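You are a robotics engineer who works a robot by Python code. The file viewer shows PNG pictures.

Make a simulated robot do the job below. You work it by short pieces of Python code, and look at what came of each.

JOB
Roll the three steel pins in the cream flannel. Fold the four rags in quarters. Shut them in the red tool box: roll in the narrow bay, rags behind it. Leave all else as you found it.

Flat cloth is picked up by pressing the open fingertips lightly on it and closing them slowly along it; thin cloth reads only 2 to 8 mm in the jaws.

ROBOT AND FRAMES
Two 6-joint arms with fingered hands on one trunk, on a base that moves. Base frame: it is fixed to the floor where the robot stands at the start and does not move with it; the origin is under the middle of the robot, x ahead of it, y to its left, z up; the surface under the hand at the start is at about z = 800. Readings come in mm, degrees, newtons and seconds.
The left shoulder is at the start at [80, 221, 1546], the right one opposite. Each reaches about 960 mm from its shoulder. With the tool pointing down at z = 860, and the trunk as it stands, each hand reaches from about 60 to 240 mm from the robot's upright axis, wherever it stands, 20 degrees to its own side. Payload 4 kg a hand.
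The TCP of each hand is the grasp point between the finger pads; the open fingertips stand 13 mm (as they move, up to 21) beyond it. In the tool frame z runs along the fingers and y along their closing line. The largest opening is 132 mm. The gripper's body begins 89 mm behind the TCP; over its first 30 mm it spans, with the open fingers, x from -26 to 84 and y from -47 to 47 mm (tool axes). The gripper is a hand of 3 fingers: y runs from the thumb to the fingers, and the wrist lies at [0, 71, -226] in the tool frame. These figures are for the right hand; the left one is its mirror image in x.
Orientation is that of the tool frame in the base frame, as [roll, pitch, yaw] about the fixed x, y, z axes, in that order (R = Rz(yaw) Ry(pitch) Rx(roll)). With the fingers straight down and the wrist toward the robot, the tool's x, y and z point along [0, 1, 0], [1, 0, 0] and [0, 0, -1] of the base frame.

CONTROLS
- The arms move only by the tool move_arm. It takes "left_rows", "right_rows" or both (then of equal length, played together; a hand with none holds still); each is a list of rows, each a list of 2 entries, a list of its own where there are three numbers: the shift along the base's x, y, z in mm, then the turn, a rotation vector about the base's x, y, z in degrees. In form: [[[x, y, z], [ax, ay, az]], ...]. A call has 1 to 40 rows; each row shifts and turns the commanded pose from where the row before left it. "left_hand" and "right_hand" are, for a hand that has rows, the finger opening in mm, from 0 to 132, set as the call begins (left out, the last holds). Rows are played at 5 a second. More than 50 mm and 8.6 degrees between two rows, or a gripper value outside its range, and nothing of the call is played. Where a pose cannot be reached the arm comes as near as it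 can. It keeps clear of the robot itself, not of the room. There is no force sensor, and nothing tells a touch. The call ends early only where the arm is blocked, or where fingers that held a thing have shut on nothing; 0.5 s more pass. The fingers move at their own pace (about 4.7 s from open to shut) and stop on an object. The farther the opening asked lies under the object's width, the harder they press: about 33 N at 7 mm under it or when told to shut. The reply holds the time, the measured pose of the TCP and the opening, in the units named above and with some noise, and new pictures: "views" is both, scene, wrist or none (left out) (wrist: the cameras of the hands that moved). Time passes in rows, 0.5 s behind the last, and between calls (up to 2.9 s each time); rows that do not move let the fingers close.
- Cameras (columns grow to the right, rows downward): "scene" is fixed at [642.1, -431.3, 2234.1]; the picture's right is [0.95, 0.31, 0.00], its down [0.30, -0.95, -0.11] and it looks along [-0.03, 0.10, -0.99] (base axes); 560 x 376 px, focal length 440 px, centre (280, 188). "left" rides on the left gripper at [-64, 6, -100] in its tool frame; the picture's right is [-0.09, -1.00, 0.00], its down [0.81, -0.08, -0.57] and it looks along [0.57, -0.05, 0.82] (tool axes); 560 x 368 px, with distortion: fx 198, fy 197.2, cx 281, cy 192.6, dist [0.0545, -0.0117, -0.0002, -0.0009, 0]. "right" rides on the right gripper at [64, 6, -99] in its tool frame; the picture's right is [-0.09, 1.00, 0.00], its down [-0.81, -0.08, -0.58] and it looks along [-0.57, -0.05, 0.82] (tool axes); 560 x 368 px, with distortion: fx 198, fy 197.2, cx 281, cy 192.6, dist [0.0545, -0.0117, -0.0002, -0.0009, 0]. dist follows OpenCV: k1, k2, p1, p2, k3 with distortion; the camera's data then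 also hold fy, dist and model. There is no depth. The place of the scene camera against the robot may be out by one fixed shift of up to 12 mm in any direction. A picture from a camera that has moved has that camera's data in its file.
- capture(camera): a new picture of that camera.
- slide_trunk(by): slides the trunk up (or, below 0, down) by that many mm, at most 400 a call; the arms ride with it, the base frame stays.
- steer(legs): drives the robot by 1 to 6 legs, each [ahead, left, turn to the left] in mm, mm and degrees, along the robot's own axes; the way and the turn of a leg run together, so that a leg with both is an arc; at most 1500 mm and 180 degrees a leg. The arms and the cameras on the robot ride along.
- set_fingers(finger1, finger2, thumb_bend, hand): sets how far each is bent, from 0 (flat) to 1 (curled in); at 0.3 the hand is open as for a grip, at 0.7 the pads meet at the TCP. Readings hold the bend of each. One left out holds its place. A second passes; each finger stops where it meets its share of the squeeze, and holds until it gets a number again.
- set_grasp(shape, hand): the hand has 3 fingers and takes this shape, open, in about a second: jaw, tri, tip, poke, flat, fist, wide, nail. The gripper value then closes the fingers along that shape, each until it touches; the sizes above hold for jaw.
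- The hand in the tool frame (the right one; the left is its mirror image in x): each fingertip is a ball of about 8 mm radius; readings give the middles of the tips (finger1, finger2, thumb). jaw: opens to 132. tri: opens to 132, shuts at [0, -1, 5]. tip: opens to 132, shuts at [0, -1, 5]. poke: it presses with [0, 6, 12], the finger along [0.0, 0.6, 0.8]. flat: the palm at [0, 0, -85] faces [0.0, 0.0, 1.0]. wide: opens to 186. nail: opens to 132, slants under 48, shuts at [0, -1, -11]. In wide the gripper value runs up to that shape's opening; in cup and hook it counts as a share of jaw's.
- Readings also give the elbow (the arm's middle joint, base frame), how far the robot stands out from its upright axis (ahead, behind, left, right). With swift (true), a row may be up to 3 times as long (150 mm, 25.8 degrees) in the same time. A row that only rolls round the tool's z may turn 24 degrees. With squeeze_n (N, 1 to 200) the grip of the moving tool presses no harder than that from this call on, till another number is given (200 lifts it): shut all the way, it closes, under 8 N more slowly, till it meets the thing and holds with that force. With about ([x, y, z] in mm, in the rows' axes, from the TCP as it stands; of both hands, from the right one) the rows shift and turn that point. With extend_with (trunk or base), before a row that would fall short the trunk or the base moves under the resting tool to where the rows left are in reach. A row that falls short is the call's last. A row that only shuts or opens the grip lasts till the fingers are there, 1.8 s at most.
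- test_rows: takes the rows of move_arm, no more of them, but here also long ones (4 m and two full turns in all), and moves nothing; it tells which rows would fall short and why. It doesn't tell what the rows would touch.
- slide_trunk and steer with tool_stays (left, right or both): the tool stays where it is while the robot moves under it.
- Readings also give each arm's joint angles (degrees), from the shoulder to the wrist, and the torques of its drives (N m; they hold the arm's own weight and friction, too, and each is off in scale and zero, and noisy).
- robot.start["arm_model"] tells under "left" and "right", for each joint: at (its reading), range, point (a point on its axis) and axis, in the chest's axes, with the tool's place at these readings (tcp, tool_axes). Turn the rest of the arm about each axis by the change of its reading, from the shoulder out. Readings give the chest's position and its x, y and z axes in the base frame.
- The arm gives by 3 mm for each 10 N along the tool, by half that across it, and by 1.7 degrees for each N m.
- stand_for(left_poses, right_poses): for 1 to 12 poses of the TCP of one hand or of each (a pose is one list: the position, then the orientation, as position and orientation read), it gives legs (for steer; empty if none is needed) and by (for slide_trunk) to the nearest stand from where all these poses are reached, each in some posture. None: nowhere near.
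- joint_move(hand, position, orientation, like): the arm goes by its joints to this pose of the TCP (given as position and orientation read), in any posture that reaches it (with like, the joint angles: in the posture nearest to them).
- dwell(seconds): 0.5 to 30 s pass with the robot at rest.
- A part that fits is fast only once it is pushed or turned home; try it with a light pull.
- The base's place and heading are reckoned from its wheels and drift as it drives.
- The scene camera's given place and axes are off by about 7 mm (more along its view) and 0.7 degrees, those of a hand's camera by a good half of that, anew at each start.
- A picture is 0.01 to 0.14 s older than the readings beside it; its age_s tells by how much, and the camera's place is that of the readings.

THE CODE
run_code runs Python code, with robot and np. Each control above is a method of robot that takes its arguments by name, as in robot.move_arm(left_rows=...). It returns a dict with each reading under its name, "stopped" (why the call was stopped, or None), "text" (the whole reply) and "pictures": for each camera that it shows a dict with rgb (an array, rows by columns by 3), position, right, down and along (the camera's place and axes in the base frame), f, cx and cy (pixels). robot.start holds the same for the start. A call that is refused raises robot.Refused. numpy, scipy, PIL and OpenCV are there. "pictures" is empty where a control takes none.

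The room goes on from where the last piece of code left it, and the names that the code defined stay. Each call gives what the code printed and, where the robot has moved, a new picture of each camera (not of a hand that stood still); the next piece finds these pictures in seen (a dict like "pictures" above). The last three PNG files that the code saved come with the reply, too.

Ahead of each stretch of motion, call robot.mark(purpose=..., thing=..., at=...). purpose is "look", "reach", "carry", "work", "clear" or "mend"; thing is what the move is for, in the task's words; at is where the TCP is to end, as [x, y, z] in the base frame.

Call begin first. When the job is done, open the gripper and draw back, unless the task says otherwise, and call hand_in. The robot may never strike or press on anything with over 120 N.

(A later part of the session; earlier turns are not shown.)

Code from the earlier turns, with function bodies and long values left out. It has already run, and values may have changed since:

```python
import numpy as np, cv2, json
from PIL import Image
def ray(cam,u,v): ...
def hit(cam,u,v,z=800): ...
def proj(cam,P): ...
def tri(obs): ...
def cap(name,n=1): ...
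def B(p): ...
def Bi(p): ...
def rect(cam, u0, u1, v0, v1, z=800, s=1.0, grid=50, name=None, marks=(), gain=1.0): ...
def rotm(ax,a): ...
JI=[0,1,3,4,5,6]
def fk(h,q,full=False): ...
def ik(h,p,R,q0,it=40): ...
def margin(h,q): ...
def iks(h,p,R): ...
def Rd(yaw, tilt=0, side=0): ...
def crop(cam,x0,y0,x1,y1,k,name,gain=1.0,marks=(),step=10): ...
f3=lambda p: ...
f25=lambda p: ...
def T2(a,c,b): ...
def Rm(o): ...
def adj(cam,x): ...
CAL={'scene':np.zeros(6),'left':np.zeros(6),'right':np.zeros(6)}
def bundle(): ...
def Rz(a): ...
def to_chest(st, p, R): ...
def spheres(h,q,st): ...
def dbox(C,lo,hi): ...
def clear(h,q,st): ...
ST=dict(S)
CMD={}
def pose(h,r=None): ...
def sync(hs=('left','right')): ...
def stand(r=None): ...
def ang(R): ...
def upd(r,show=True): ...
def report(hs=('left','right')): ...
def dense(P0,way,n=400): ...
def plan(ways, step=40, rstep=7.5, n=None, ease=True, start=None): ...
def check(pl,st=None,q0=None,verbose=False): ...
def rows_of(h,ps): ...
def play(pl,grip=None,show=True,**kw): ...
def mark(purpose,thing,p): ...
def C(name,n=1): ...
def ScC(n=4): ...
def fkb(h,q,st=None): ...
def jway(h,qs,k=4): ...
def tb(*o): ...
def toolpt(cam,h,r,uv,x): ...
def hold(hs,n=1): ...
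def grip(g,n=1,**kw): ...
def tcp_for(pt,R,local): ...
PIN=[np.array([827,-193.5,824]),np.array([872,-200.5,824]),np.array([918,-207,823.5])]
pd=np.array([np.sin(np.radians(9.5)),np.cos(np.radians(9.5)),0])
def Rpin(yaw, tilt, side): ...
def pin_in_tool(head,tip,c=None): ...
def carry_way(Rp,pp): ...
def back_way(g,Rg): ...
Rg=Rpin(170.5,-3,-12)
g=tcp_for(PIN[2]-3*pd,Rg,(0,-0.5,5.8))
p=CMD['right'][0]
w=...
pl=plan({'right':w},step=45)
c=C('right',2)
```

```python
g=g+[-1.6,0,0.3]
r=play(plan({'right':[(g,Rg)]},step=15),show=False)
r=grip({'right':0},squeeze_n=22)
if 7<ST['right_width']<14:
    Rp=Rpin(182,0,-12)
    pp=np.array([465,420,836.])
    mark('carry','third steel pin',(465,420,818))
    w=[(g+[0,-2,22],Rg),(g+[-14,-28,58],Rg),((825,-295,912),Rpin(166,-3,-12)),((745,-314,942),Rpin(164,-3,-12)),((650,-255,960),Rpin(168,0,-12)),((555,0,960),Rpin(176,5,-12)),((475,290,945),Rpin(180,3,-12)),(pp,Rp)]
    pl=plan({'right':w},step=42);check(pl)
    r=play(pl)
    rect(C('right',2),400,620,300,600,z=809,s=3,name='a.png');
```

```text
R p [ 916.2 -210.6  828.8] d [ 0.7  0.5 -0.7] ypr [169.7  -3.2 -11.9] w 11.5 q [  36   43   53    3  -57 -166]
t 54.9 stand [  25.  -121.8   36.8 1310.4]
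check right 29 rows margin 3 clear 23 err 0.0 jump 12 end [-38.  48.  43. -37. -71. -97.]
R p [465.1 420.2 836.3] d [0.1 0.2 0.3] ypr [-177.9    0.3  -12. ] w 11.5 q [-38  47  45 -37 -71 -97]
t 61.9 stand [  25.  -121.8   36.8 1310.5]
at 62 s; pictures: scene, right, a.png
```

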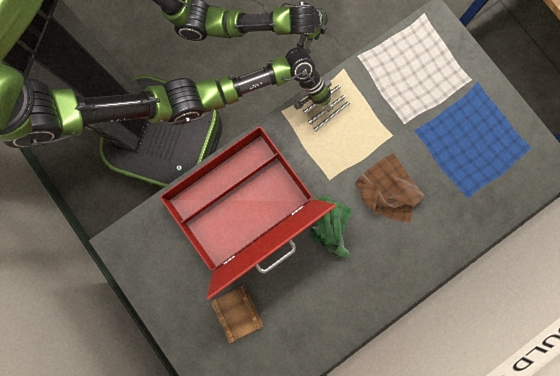

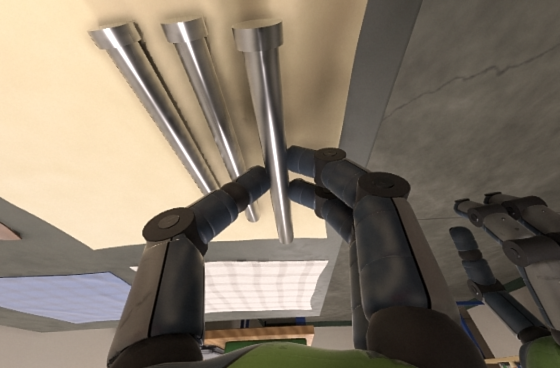

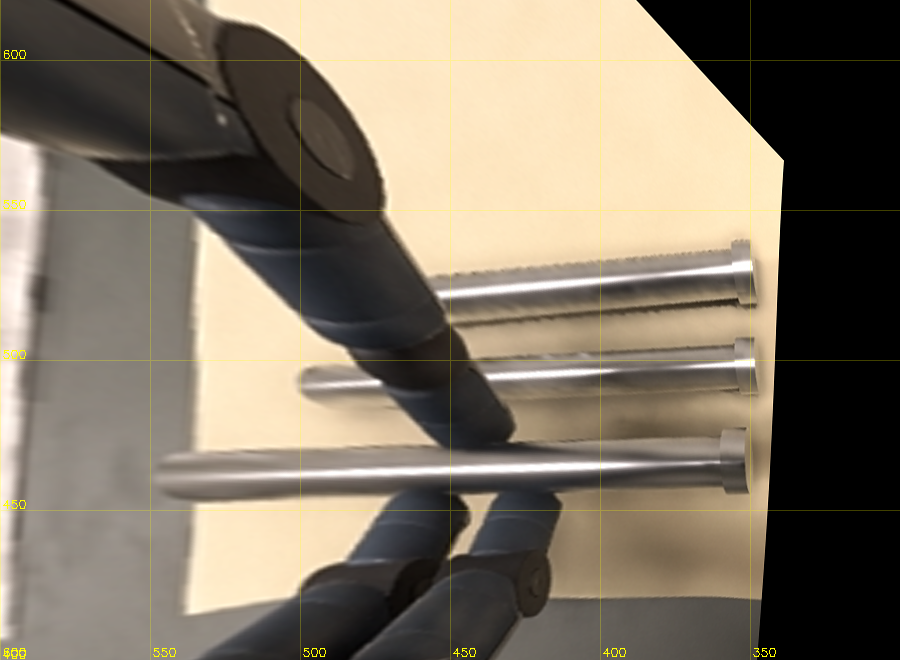

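```python
p=np.array([465,420,817.6])
r=play(plan({'right':[(p,Rpin(182,0,-10.5))]},step=10),show=False)
mark('clear','third steel pin',p+[0,-4,30])
r=grip({'right':20})
wR=[(p+[0,-4,30],CMD['right'][1]),((455,340,880),Rd(176,3,-3))]
wL=[((300,530,870),Rd(-85,0,0)),((400,580,890),Rd(-112,10,0))]
pl=plan({'right':wR,'left':wL});qq=check(pl)
s0=np.array(stand());s1=np.array([60,440,0,s0[3]])
for cz in (1310,1400):
  q=dict(qq)
  for t in np.linspace(0,1,6):
    st=s0+(s1-s0)*t;st[3]=cz;s=''
    for h,w in (('right',wR),('left',wL)):
        q[h],e=ik(h,*to_chest(st,*w[-1]),q[h]);s+=str(q[h][JI].round())+' e%d c%d  '%(e,clear(h,q[h],st))
    print(st.round(),s)
```

```text
R p [465.3 419.9 817.7] d [ 0.3 -0.1  0.1] ypr [-178.1    0.1  -10.5] w 21.7 q [-38  50  38 -38 -69 -95]
t 64.3 stand [  25.  -121.8   36.8 1310.5]
check right 8 rows margin 22 clear 85 err 0.0 jump 5 end [ -39.   39.   67.  -42.  -93. -106.]
check left 8 rows margin 17 clear 231 err 0.0 jump 6 end [   6.   30.   82.  -20.  -67. -155.]
[  25. -122.   37. 1310.] [ -39.   39.   67.  -42.  -93. -106.] e0 c84  [   6.   30.   82.  -20.  -67. -155.] e0 c230  
[  32.   -9.   29. 1310.] [ -43.   26.   89.  -41.  -98. -115.] e0 c84  [   6.   15.  106.  -25.  -77. -152.] e0 c241  
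[  39.  103.   22. 1310.] [ -45.   14.  107.  -40.  -99. -122.] e0 c84  [   1.    2.  122.  -33.  -85. -145.] e0 c269  
[  46.  215.   15. 1310.] [ -44.    4.  120.  -36.  -97. -130.] e0 c84  [  -9.   -7.  132.  -43.  -94. -134.] e0 c287  
[  53.  328.    7. 1310.] [ -39.   -6.  131.  -30.  -92. -139.] e0 c84  [ -24.  -11.  136.  -53. -108. -121.] e0 c287  
[  60.  440.    0. 1310.] [ -27.  -12.  137.  -18.  -86. -153.] e0 c84  [ -40.   -8.  134.  -62. -115. -110.] e61 c287  
[  25. -122.   37. 1400.] [-39.  38.  53. -42. -82. -97.] e0 c84  [   6.   27.   71.  -23.  -54. -149.] e0 c260  
[  32.   -9.   29. 1400.] [ -43.   23.   79.  -41.  -87. -106.] e0 c84  [   6.   11.   96.  -27.  -64. -145.] e0 c268  
[  39.  103.   22. 1400.] [ -45.   10.   96.  -39.  -88. -113.] e0 c84  [   1.   -3.  111.  -34.  -72. -136.] e0 c287  
[  46.  215.   15. 1400.] [ -44.   -1.  110.  -36.  -85. -121.] e0 c84  [  -9.  -13.  121.  -43.  -82. -123.] e0 c287  
[  53.  328.    7. 1400.] [ -39.  -11.  120.  -30.  -78. -131.] e0 c84  [ -24.  -17.  125.  -50.  -98. -107.] e0 c287  
[  60.  440.    0. 1400.] [ -27.  -18.  126.  -20.  -70. -147.] e0 c84  [ -39.  -14.  122.  -54. -115.  -94.] e0 c287
at 64 s; pictures: scene, right
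```

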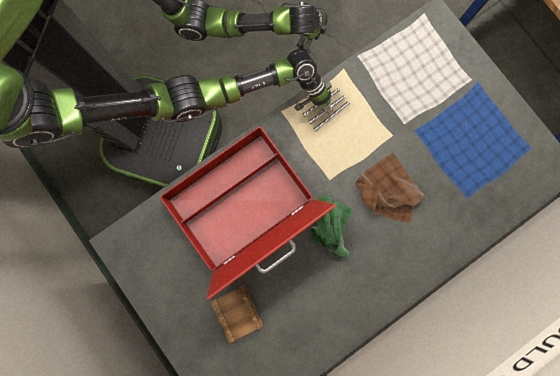

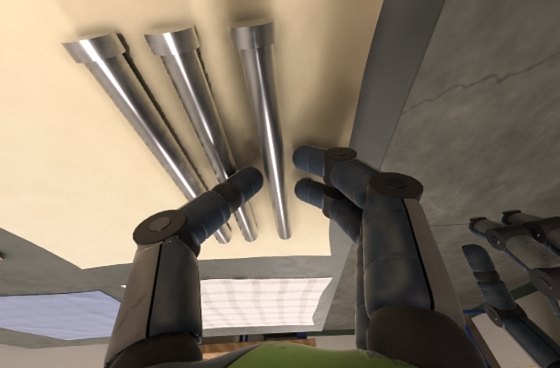

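```python
mark('clear','third steel pin',(465,420,900))
r=upd(robot.slide_trunk(by=90),False);sync();report()
wR=[((445,335,890),Rd(178,3,-2))]
wL=[((420,570,890),Rd(-115,14,0))]
pl=plan({'right':wR,'left':wL});qq=check(pl)
s0=np.array(stand());s1=np.array([10,430,0,s0[3]])
q=dict(qq);ok=True
for t in np.linspace(0,1,6):
    st=s0+(s1-s0)*t;s=''
    for h,w in (('right',wR),('left',wL)):
        q[h],e=ik(h,*to_chest(st,*w[-1]),q[h]);s+=str(q[h][JI].round())+' e%d c%d  '%(e,clear(h,q[h],st));ok&=(e<1 and margin(h,q[h])>3)
    print(st.round(),s)
def leg_to(u,v,hd):
    s=stand();dth=hd-s[2];d=Rz(-s[2])@np.array([u-s[0],v-s[1],0.])
    a=np.radians(dth)
    if abs(a)>1e-3:
        V=np.array([[np.sin(a),-(1-np.cos(a))],[1-np.cos(a),np.sin(a)]])/a;x=np.linalg.solve(V,d[:2])
    else: x=d[:2]
    return [float(x[0]),float(x[1]),float(dth)],[float(d[0]),float(d[1]),float(dth)]
print(ok,leg_to(10,430,0))
```

```text
L p [279.7 514.3 905.9] d [0. 0. 0.] ypr [-74.   -3.5   1.9] w 40.2 q [  10   18   92  -30  -88 -125]
R p [465.1 419.3 907.1] d [0. 0. 0.] ypr [-178.1    0.1  -10.4] w 19.2 q [-38  50  37 -38 -69 -95]
t 66.1 stand [  25.  -121.8   36.8 1400.6]
check right 8 rows margin 31 clear 91 err 0.0 jump 4 end [ -40.   37.   58.  -42.  -84. -100.]
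check left 8 rows margin 24 clear 250 err 0.0 jump 6 end [   4.   26.   72.  -26.  -50. -148.]
[  25. -122.   37. 1401.] [ -40.   37.   58.  -42.  -84. -100.] e0 c91  [   4.   26.   72.  -26.  -50. -148.] e0 c250  
[  22.  -11.   29. 1401.] [ -43.   23.   81.  -40.  -88. -109.] e0 c91  [   3.   11.   93.  -31.  -60. -142.] e0 c258  
[  19.   99.   22. 1401.] [ -44.   11.   97.  -38.  -88. -117.] e0 c91  [  -3.    0.  107.  -38.  -69. -133.] e0 c265  
[  16.  209.   15. 1401.] [ -41.    1.  109.  -35.  -84. -126.] e0 c91  [ -12.   -7.  115.  -47.  -80. -121.] e0 c265  
[  13.  320.    7. 1401.] [ -35.   -7.  118.  -28.  -78. -137.] e0 c91  [ -24.   -9.  117.  -53.  -94. -109.] e0 c265  
[  10.  430.    0. 1401.] [ -24.  -11.  122.  -17.  -71. -153.] e0 c91  [ -35.   -6.  114.  -57. -108.  -99.] e0 c265  
True ([162.70306168017413, 537.480976894353, -36.800000000000004], [318.4992525645414, 450.80283957794165, -36.800000000000004])
at 66 s; pictures: scene, right, left
```

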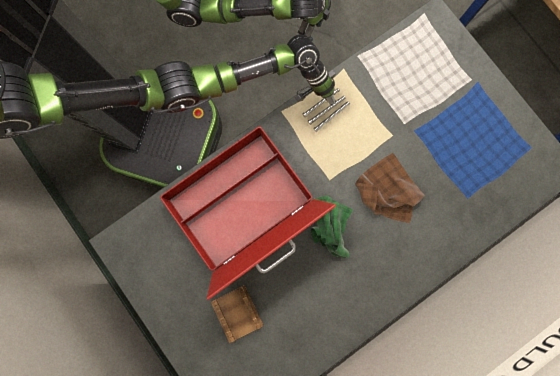

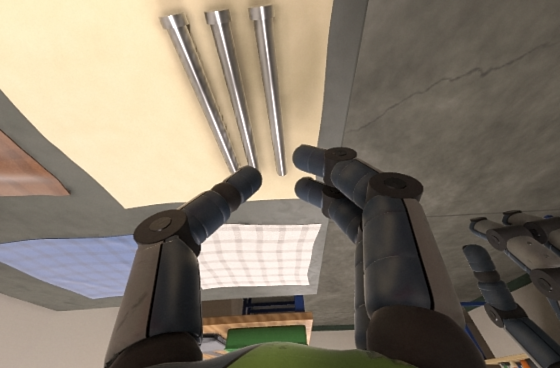

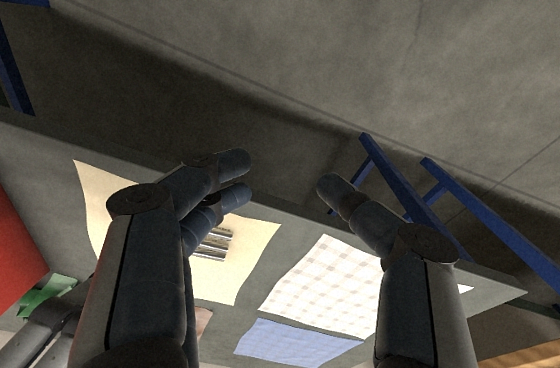

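```python
mark('reach','cream flannel, near corners',(432,325,818))
r=play(pl,grip={'right':36})
r=upd(robot.steer(legs=[leg_to(10,430,0)[0]],tool_stays='both'));sync()
c4R=cap('right',4);c4L=cap('left',4);sc4=cap('scene',4);ST4=dict(ST)
rect(adj(c4R,CAL['right']),350,760,200,650,z=801,s=2,name='a.png')
rect(adj(c4L,CAL['left']),350,760,200,650,z=801,s=2,name='b.png')
rect(adj(sc4,CAL['scene']),350,760,200,650,z=801,s=2,name='c.png');
```

```text
R p [445.6 335.5 891.2] d [0.6 0.5 1.2] ypr [178.3   2.8  -2.2] w 35.0 q [ -40   36   59  -42  -84 -101]
L p [420.9 569.7 891.3] d [ 0.9 -0.3  1.3] ypr [-115.2   14.1   -0.1] w 40.2 q [   4   26   73  -26  -50 -148]
t 68.8 stand [  25.  -121.8   36.8 1400.4]
L p [424.4 579.1 891.9] d [4.4 9.1 1.9] ypr [-115.1   14.1    0.1] w 40.2 q [ -34   -5  114  -57 -108 -100]
R p [447.5 344.7 891.7] d [2.5 9.7 1.7] ypr [177.9   3.1  -1.9] w 35.0 q [ -24  -11  122  -17  -72 -153]
t 80.6 stand [  11.7  438.6   -0.1 1400.4]
at 81 s; pictures: scene, right, left, a.png, b.png, c.png
```

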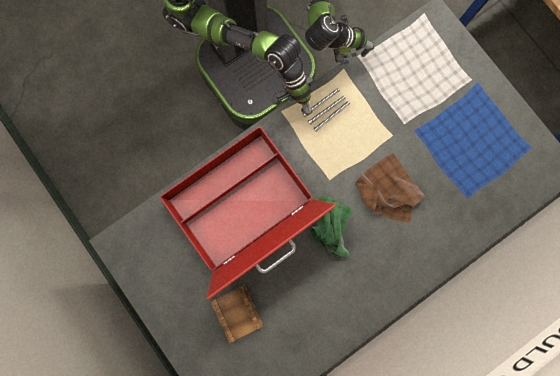

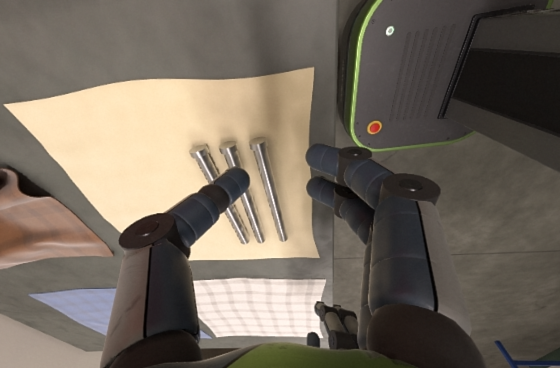

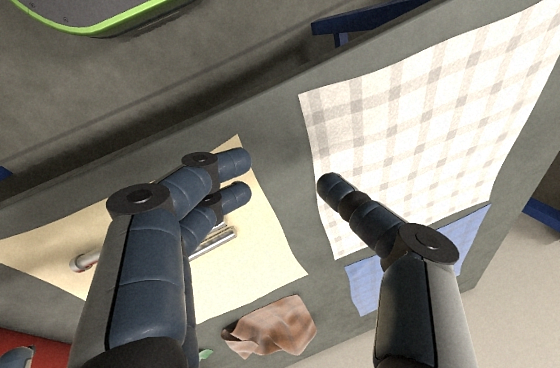

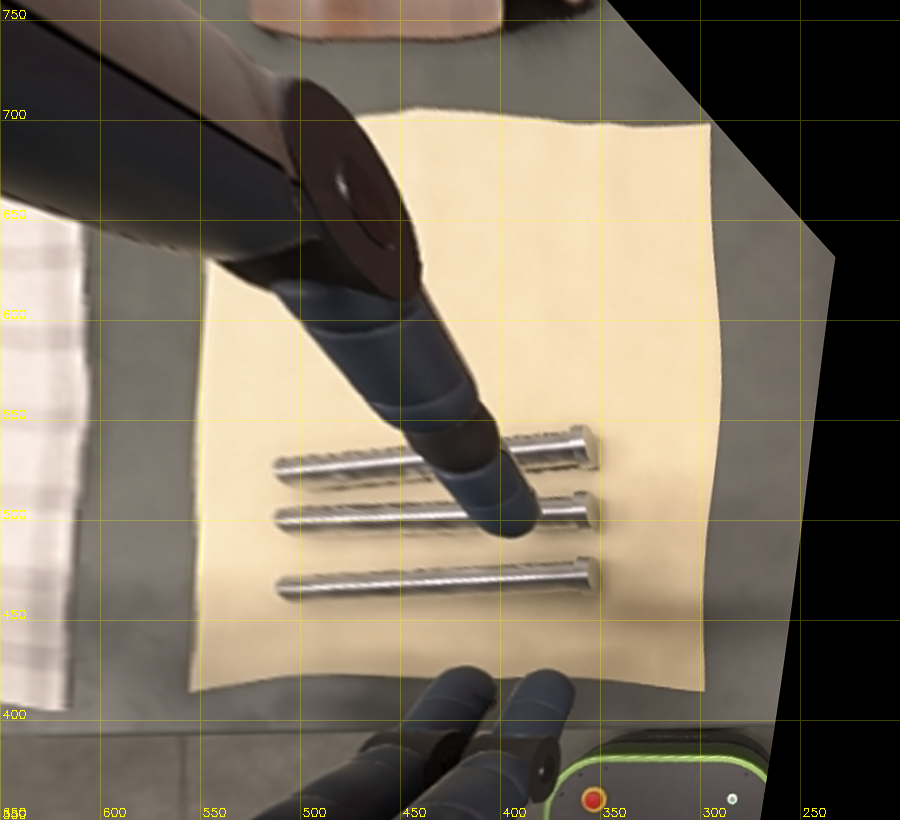

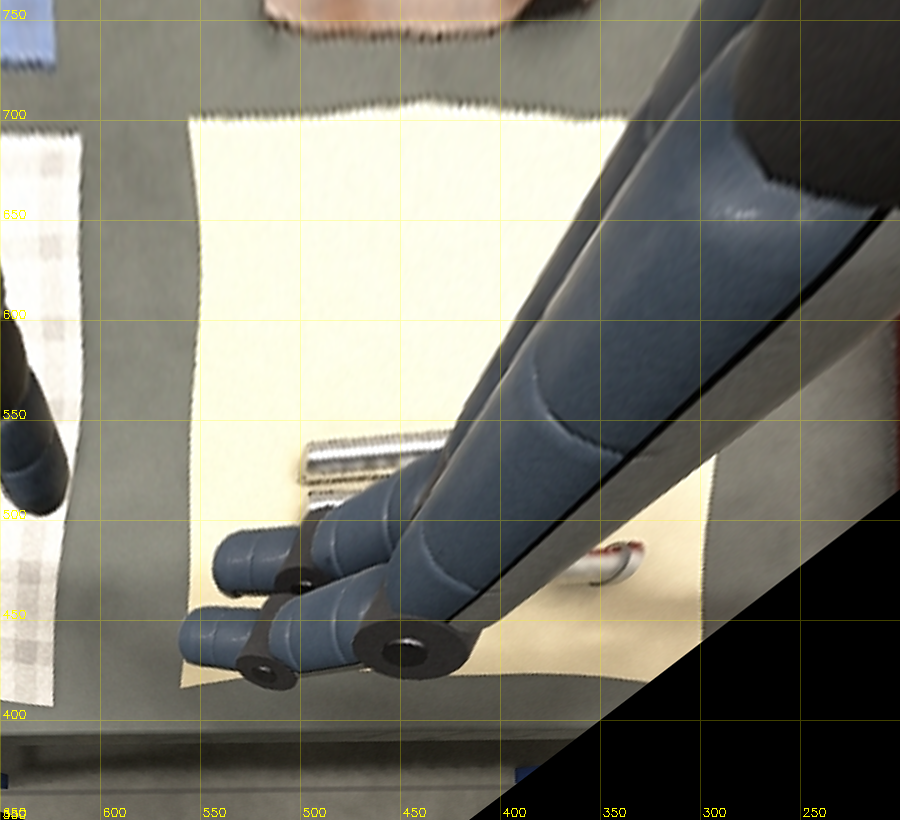

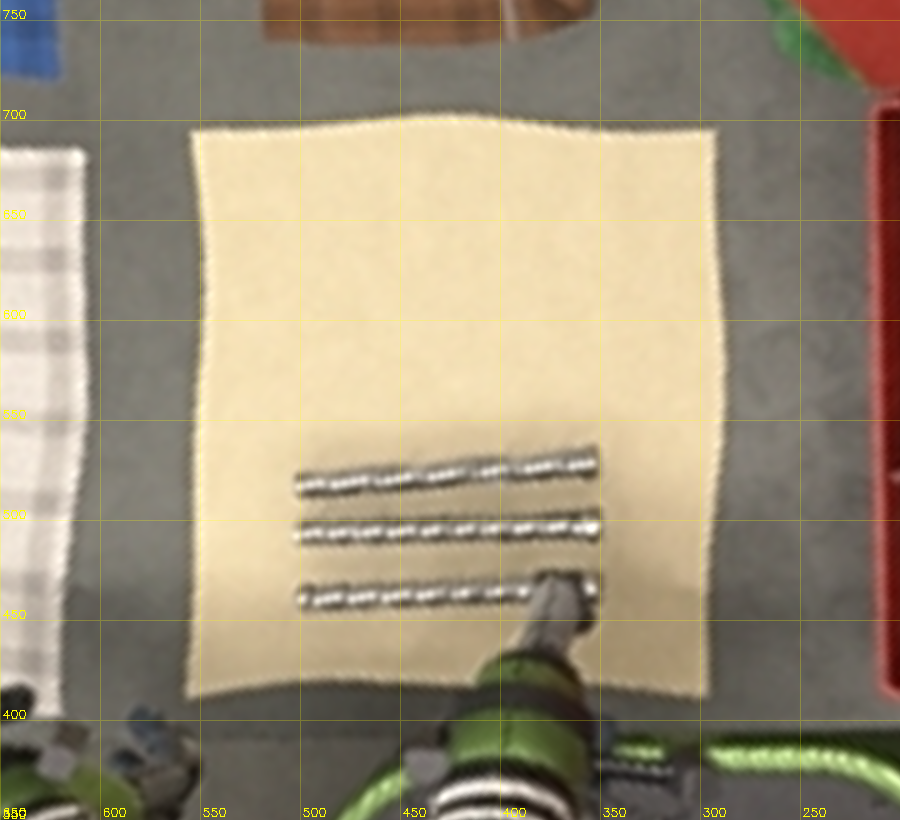

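```python
DR=np.array([3.5,2.3,0.0])   # odometry minus scene frame: du,dv,dtheta
def fixsc(c):
    c=adj(c,CAL['scene']);s=stand();Q=Rz(DR[2]);o=B([s[0],s[1],0])
    c['position']=Q@(c['position']-o)+o+B([DR[0],DR[1],0])
    for k in ('right','down','along'):c[k]=Q@c[k]
    return c
def ScC(n=4): return fixsc(cap('scene',n))
R0=Rd(180,-1.3,0)
mark('reach','cream flannel, near corners',(437,323,814))
wR=[((440,328,850),R0),((437,323,824),R0)]
wL=[((430,545,862),Rd(-150,6,0)),((437,531,824),R0)]
pl=plan({'right':wR,'left':wL},step=30);check(pl)
r=play(pl,grip={'right':26,'left':26})
def both(name='a.png',box=(150,60,410,260),k=3,gain=1.0,n=2,marks=()):
    ims=[crop(C(h,n),*box,k,None,gain,step=20,marks=[B(m) for m in marks]) for h in ('left','right')]
    Image.fromarray(np.hstack(ims)).save(name)
both()
print(ST['left_fingertips'],ST['right_fingertips'],ST['left_joint torques'],ST['right_joint torques'])
```

```text
check right 11 rows margin 15 clear 41 err 0.0 jump 1 end [ -21.  -13.  113.  -14.  -64. -157.]
check left 11 rows margin 9 clear 274 err 0.0 jump 8 end [ -24.  -12.  112.  -16.  -65. -153.]
R p [437.4 323.9 823.6] d [ 0.4  0.9 -0.4] ypr [179.9  -1.1  -0.1] w 25.9 q [ -21  -12  113  -14  -64 -157]
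L p [437.1 531.3 823.7] d [ 0.1  0.3 -0.3] ypr [-179.9   -1.1   -0.1] w 25.5 q [ -25  -11  112  -17  -65 -153]
t 83.9 stand [  11.7  438.5   -0.1 1400.4]
[[-12.1, 21.0, 5.0], [11.7, 21.4, 4.7], [0.4, -21.9, 4.1]] [[12.0, 20.9, 4.9], [-11.8, 20.7, 4.4], [-0.5, -21.9, 4.4]] [-1.06, 1.83, -0.47, 9.79, -0.21, 0.36, -0.29] [-0.29, 6.58, 1.06, 6.9, -0.18, 0.41, 0.0]
at 84 s; pictures: scene, right, left, a.png
```

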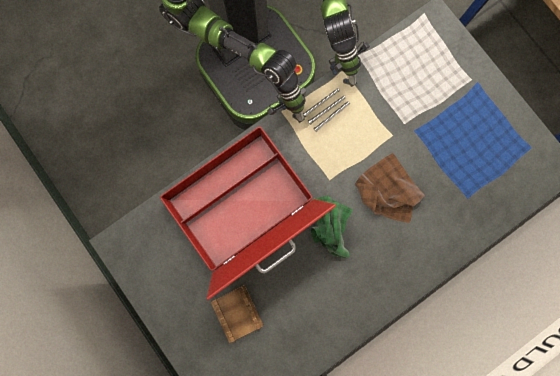

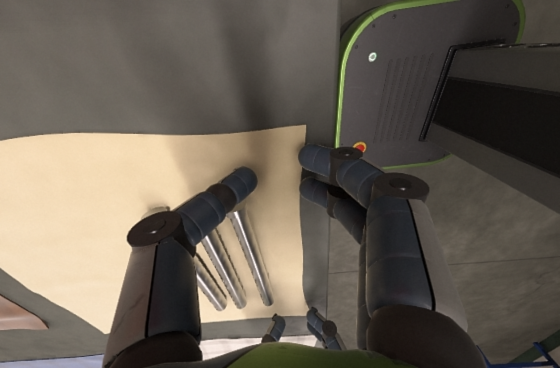

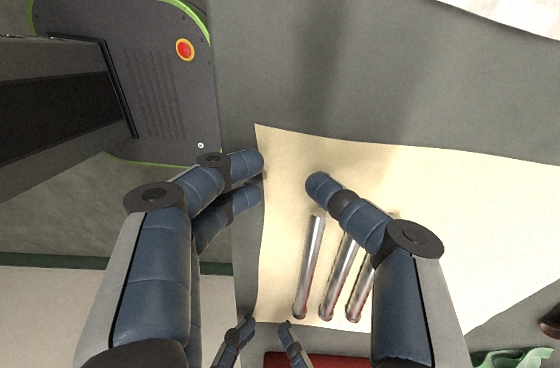

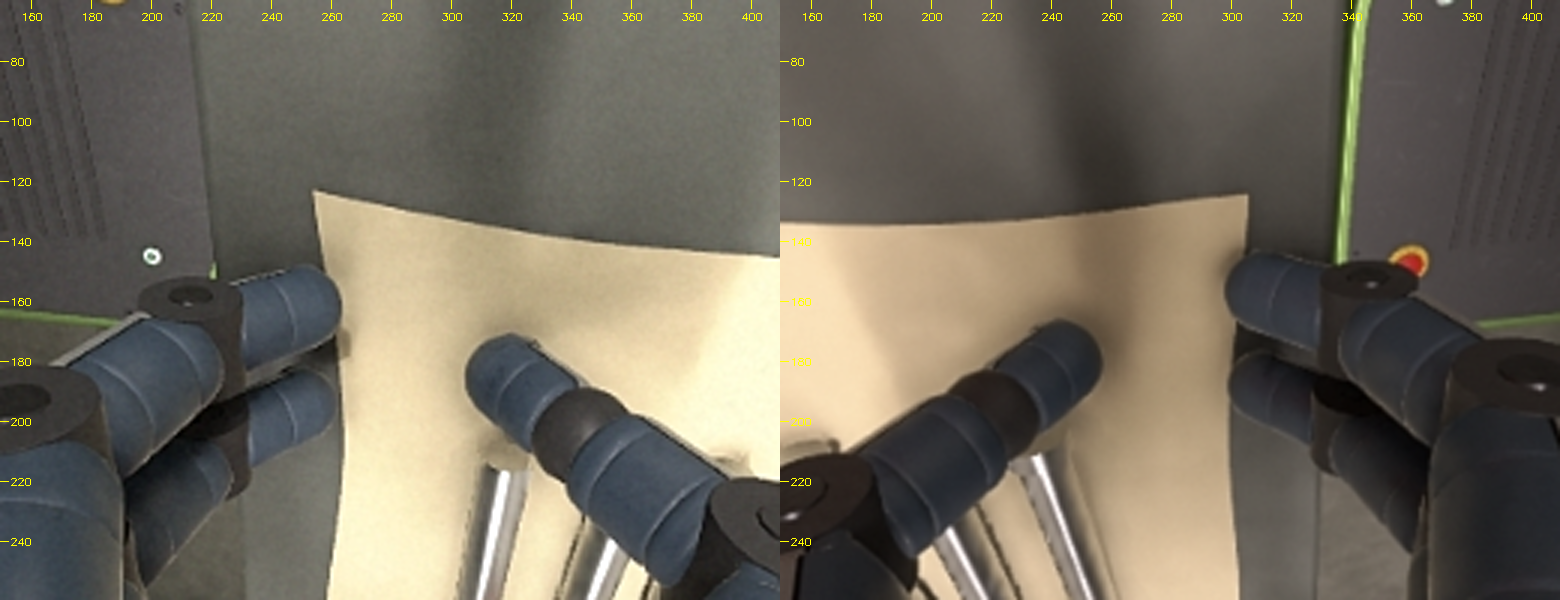

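```python
def tq(): return {h:np.array(ST[h+'_joint torques'])[JI] for h in ('left','right')}
def force(h,t0):
    q=np.array(ST[h+'_joint angles']);p,R,P,A=fk(h,q,True);J=np.cross(A,p-P)/1000
    dt=tq()[h]-t0[h];return -np.linalg.lstsq(J,dt,rcond=None)[0]
t0=tq()
pl=plan({'right':[((438,323,814),R0)],'left':[((438,531,814),R0)]},step=5)
r=play(pl)
for h in CMD: print(h,force(h,t0),ST[h+'_fingertips'])
both()
```

```text
R p [438.  324.2 814.8] d [-0.   1.2  0.8] ypr [179.9  -1.   -0.1] w 26.2 q [ -21  -12  112  -15  -62 -156]
L p [438.  531.4 814.7] d [0.  0.4 0.7] ypr [-179.9   -0.9   -0.1] w 25.9 q [ -24  -11  110  -17  -64 -153]
t 85.1 stand [  11.7  438.5   -0.1 1400.5]
left [0.1 0.2 2.8] [[-12.1, 21.0, 5.0], [11.7, 21.4, 4.7], [0.4, -21.9, 4.1]]
right [2.6 0.8 0.7] [[12.0, 20.9, 4.9], [-11.8, 20.7, 4.4], [-0.5, -21.9, 4.4]]
at 85 s; pictures: scene, right, left, a.png
```

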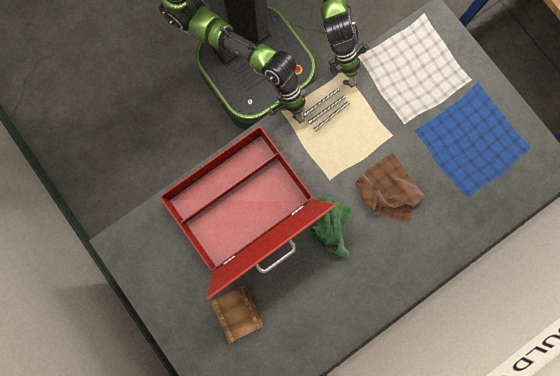

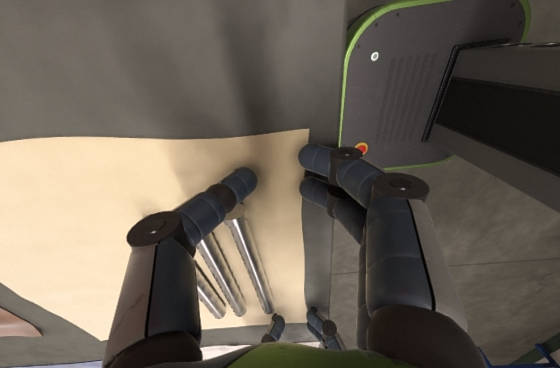

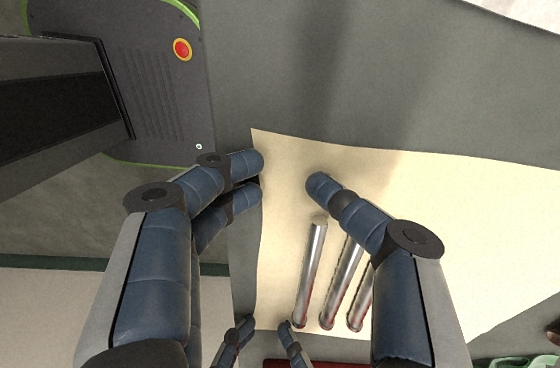

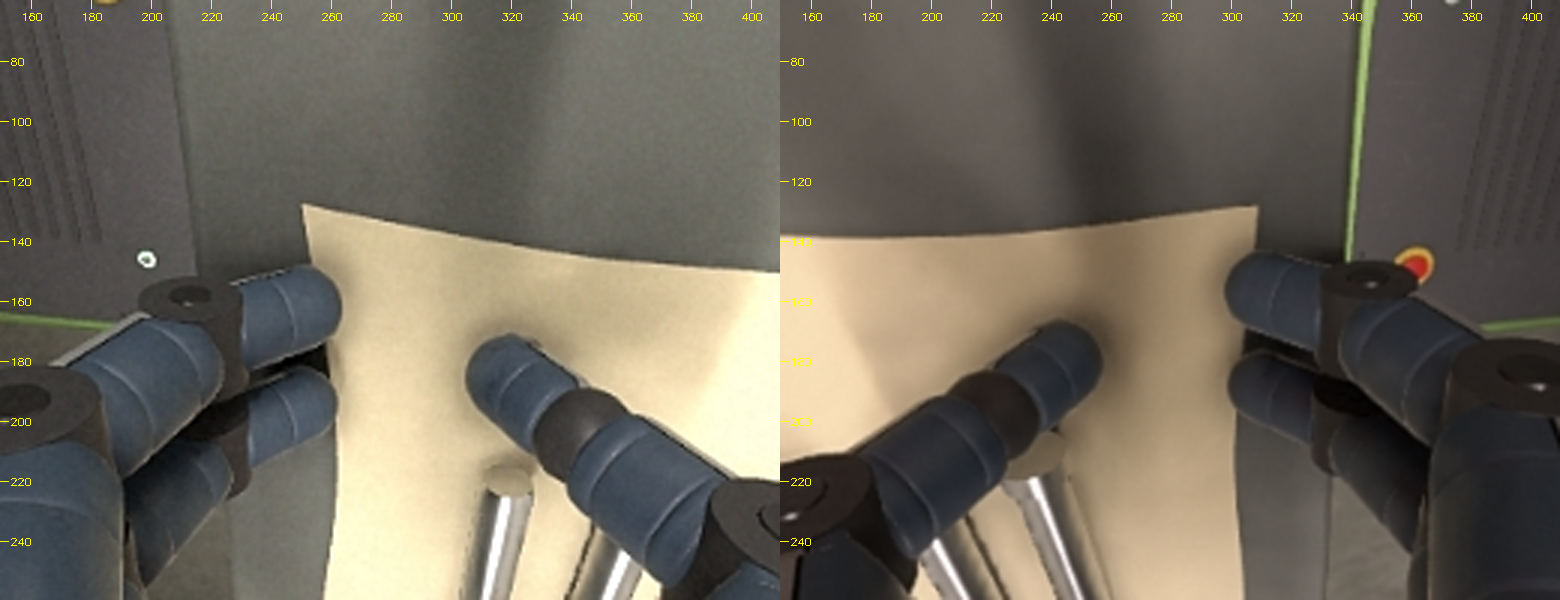

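```python
def shift(d,hs=('left','right'),n=1,**kw):
    pl={}
    for h in hs:
        dd=np.array(d[h] if isinstance(d,dict) else d,float)
        pl[h]=[(CMD[h][0]+dd*(i+1)/n,CMD[h][1]) for i in range(n)]
    return play(pl,**kw)
r=shift((0,0,-1.5))
for h in CMD: print(h,force(h,t0))
r=shift((9,0,0),n=5,grip={'left':0,'right':0},squeeze_n=20)
for h in CMD: print(h,force(h,t0),ST[h+'_fingertips'])
both()
```

```text
L p [437.8 531.2 814.4] d [-0.2  0.2  1.9] ypr [-179.8   -0.7   -0.1] w 26.2 q [ -25  -11  110  -17  -63 -152]
R p [438.3 324.1 815.2] d [0.3 1.1 2.7] ypr [179.9  -0.7  -0.2] w 24.5 q [ -21  -13  112  -15  -62 -156]
t 85.9 stand [  11.7  438.5   -0.1 1400.5]
left [0.2 1.2 6.1]
right [3.1 0.7 4.4]
L p [446.9 530.7 815.2] d [-0.1 -0.3  2.7] ypr [-179.9   -0.8   -0.1] w 0.0 q [ -24  -10  109  -17  -64 -153]
R p [446.4 324.5 815.3] d [-0.6  1.5  2.8] ypr [-180.    -0.9   -0.1] w 0.0 q [ -20  -11  110  -14  -63 -157]
t 87.6 stand [  11.5  438.5   -0.1 1400.4]
left [-2.3  1.3  7.9] [[-12.3, 4.9, 6.0], [11.7, 5.7, 5.9], [0.1, -6.8, 5.5]]
right [-0.7  1.5  6.5] [[11.9, 3.5, 5.6], [-11.6, 3.9, 5.8], [0.1, -8.1, 5.1]]
at 88 s; pictures: scene, right, left, a.png
```

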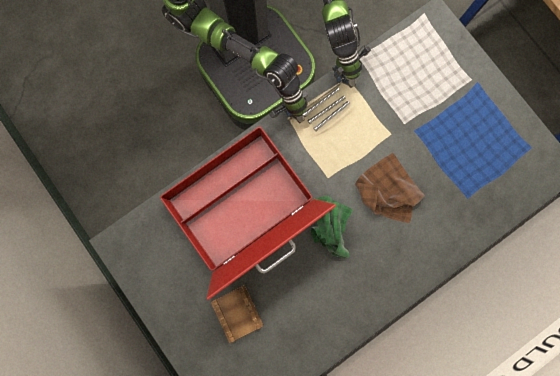

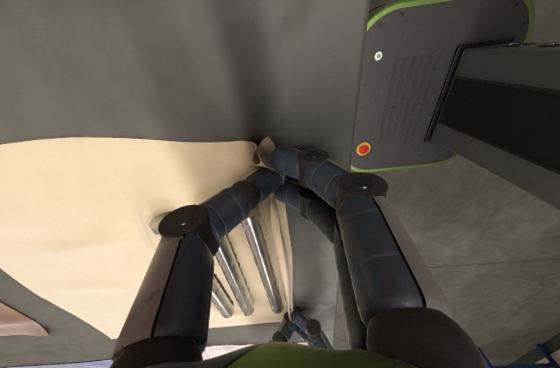

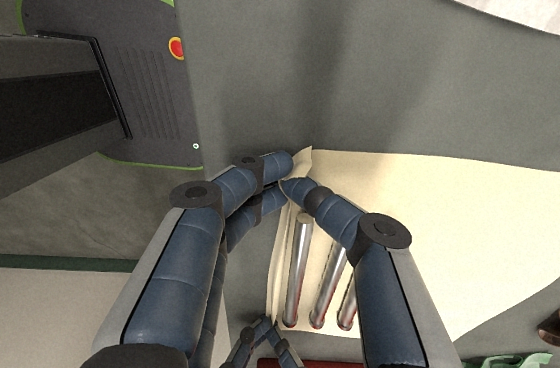

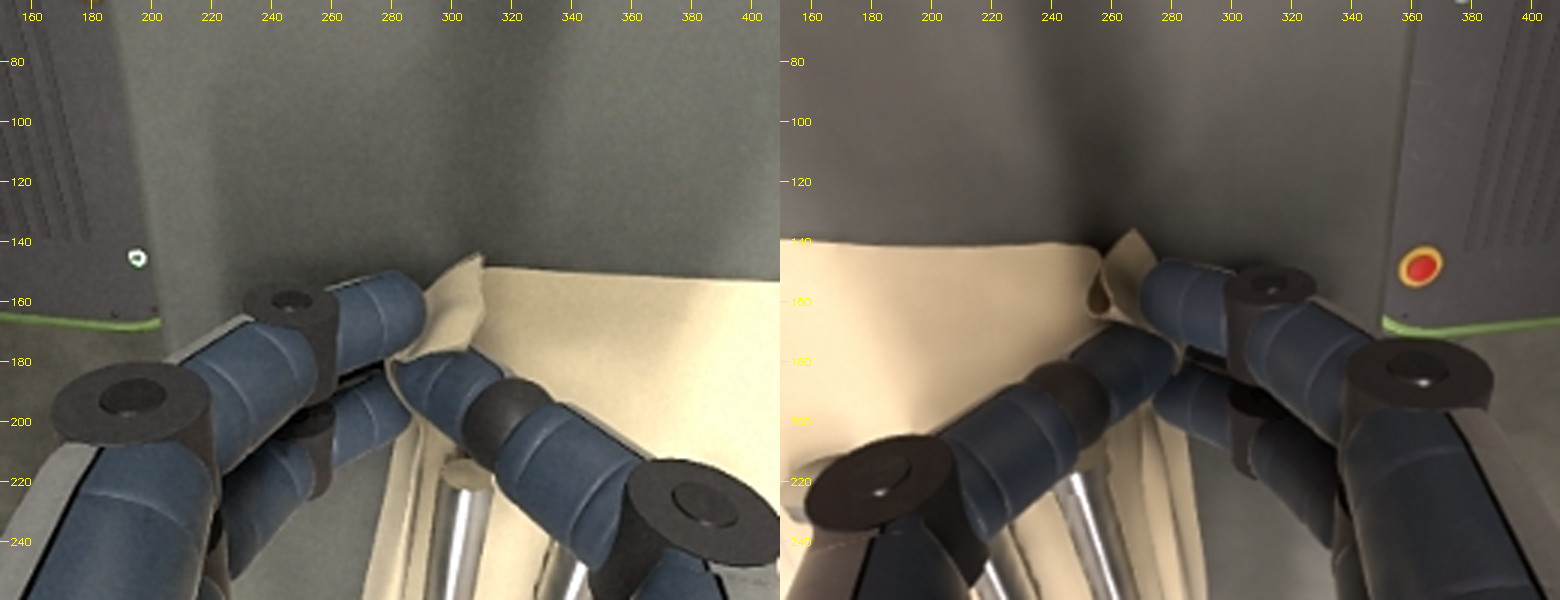

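```python
def sym(pts,vc,half):
    # pts: (u,z,tilt[,dhalf]) of the pinch point; returns ways for both hands
    W={'left':[],'right':[]}
    for p in pts:
        R=Rd(180,p[2],0);hf=half+(p[3] if len(p)>3 else 0)
        for h,s in (('left',1),('right',-1)): W[h].append((tcp_for((p[0],vc+s*hf,p[1]),R,(0,0,5.5)),R))
    return W
mark('work','cream flannel over the pins',(540,323,822))
pl=plan(sym([(452,822,-3,0.5),(470,830,-12,1.5),(505,831,-25,2)],427,104),step=12,rstep=4);check(pl)
r=play(pl)
both(box=(150,80,410,340))
rect(ScC(),380,760,250,600,z=809,s=2.2,name='b.png');
```

```text
check left 9 rows margin 7 clear 287 err 0.0 jump 5 end [ -15.   13.   88.   -4.  -86. -165.]
check right 9 rows margin 5 clear 37 err 0.0 jump 5 end [ -13.   12.   89.   -3.  -86. -167.]
L p [507.5 532.4 836.1] d [ 0.2 -0.6  0.1] ypr [179.8 -25.    0.1] w 0.0 q [ -16   13   88   -4  -86 -165]
R p [507.2 322.9 836.1] d [-0.1  1.9  0.1] ypr [-179.9  -25.1   -0.4] w 0.0 q [ -13   12   90   -3  -87 -167]
t 90.4 stand [  11.6  438.6   -0.1 1400.4]
at 91 s; pictures: scene, right, left, a.png, b.png
```

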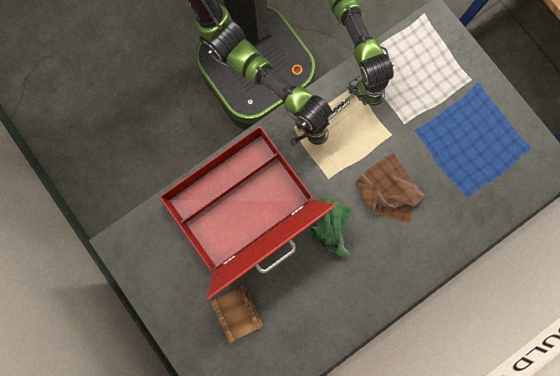

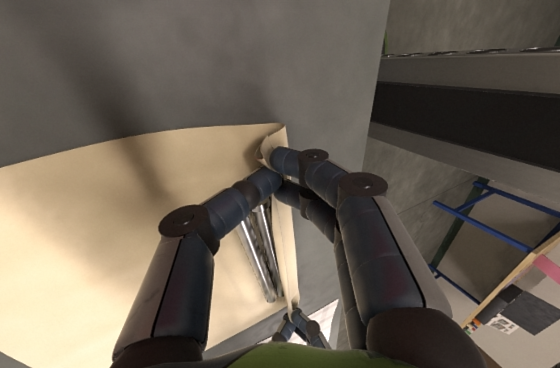

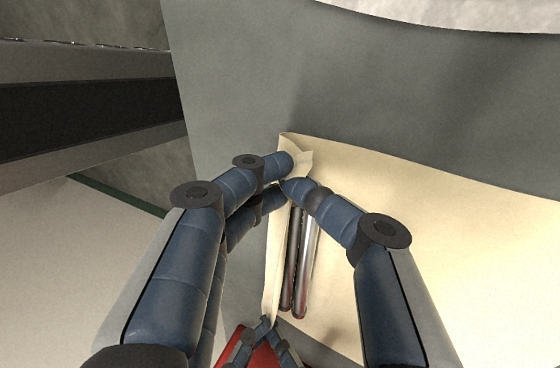

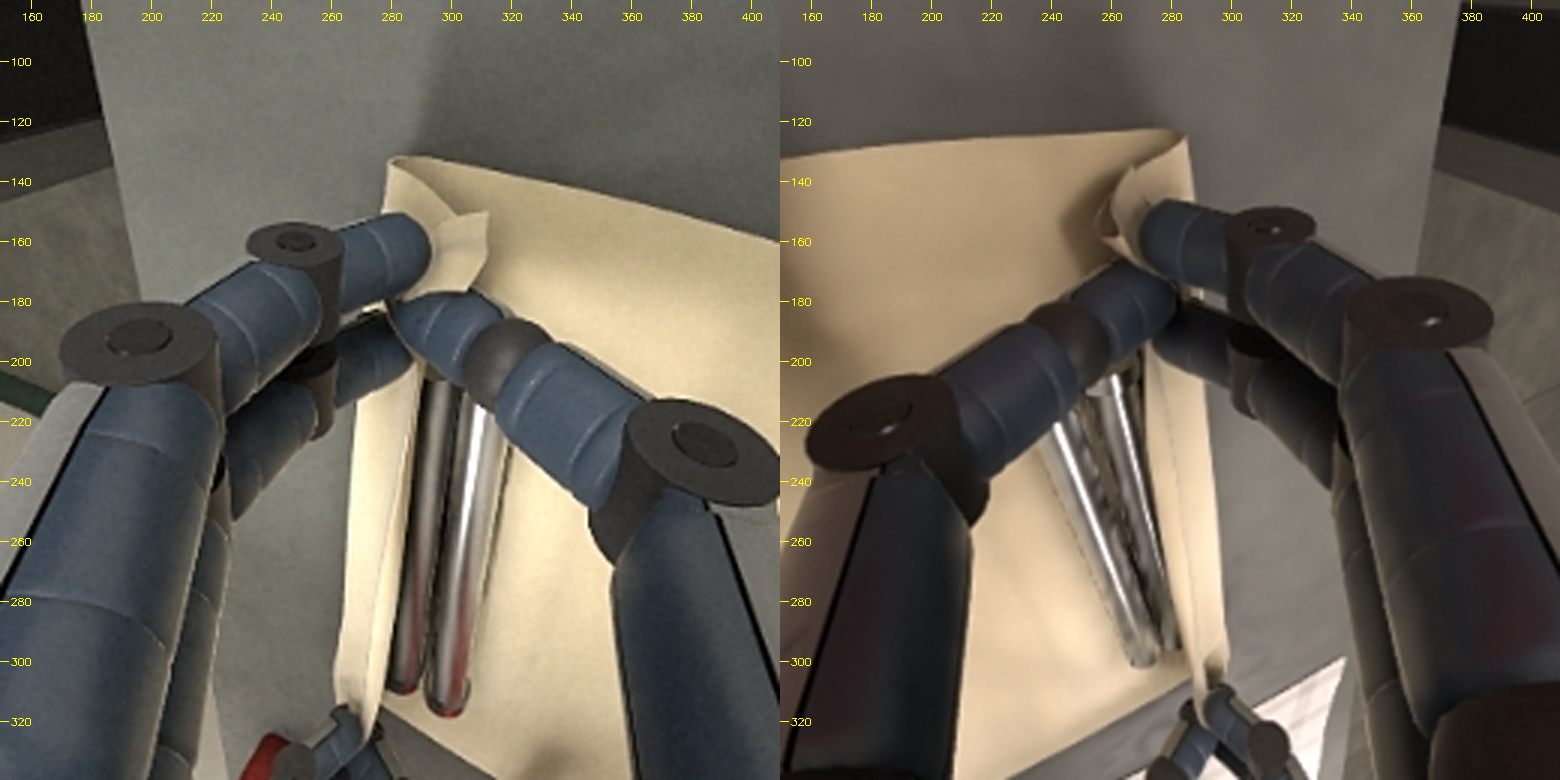

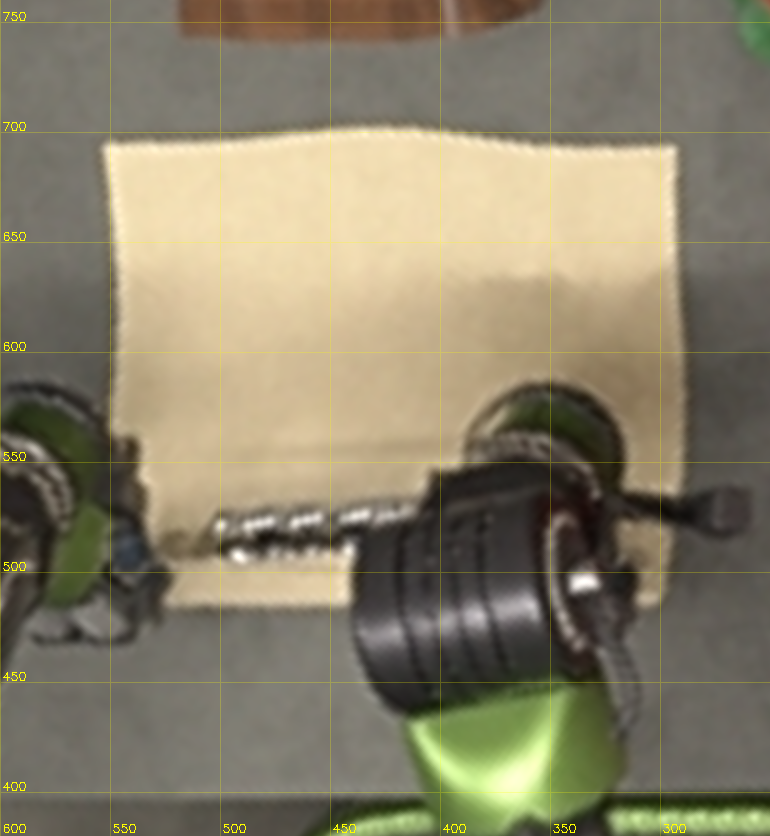

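```python
pl=plan(sym([(527,826,-30,2),(538,817,-32,2)],427,104),step=9,rstep=4);check(pl)
r=play(pl)
both(box=(150,80,410,340))
rect(ScC(),380,760,250,600,z=809,s=2.2,name='b.png');
```

```text
check left 6 rows margin 6 clear 287 err 0.0 jump 4 end [ -14.   23.   71.   -2.  -85. -166.]
check right 6 rows margin 4 clear 33 err 0.0 jump 4 end [ -12.   22.   71.   -2.  -86. -168.]
L p [540.8 532.  821.9] d [-0.1 -1.   0.2] ypr [179.9 -31.7   0.3] w 0.0 q [ -14   22   71   -2  -86 -166]
R p [541.2 322.9 821.7] d [0.3 1.9 0. ] ypr [179.8 -31.9  -0.3] w 0.0 q [ -12   22   72   -1  -86 -168]
t 92.3 stand [  11.7  438.5   -0.1 1400.4]
at 92 s; pictures: scene, right, left, a.png, b.png
```

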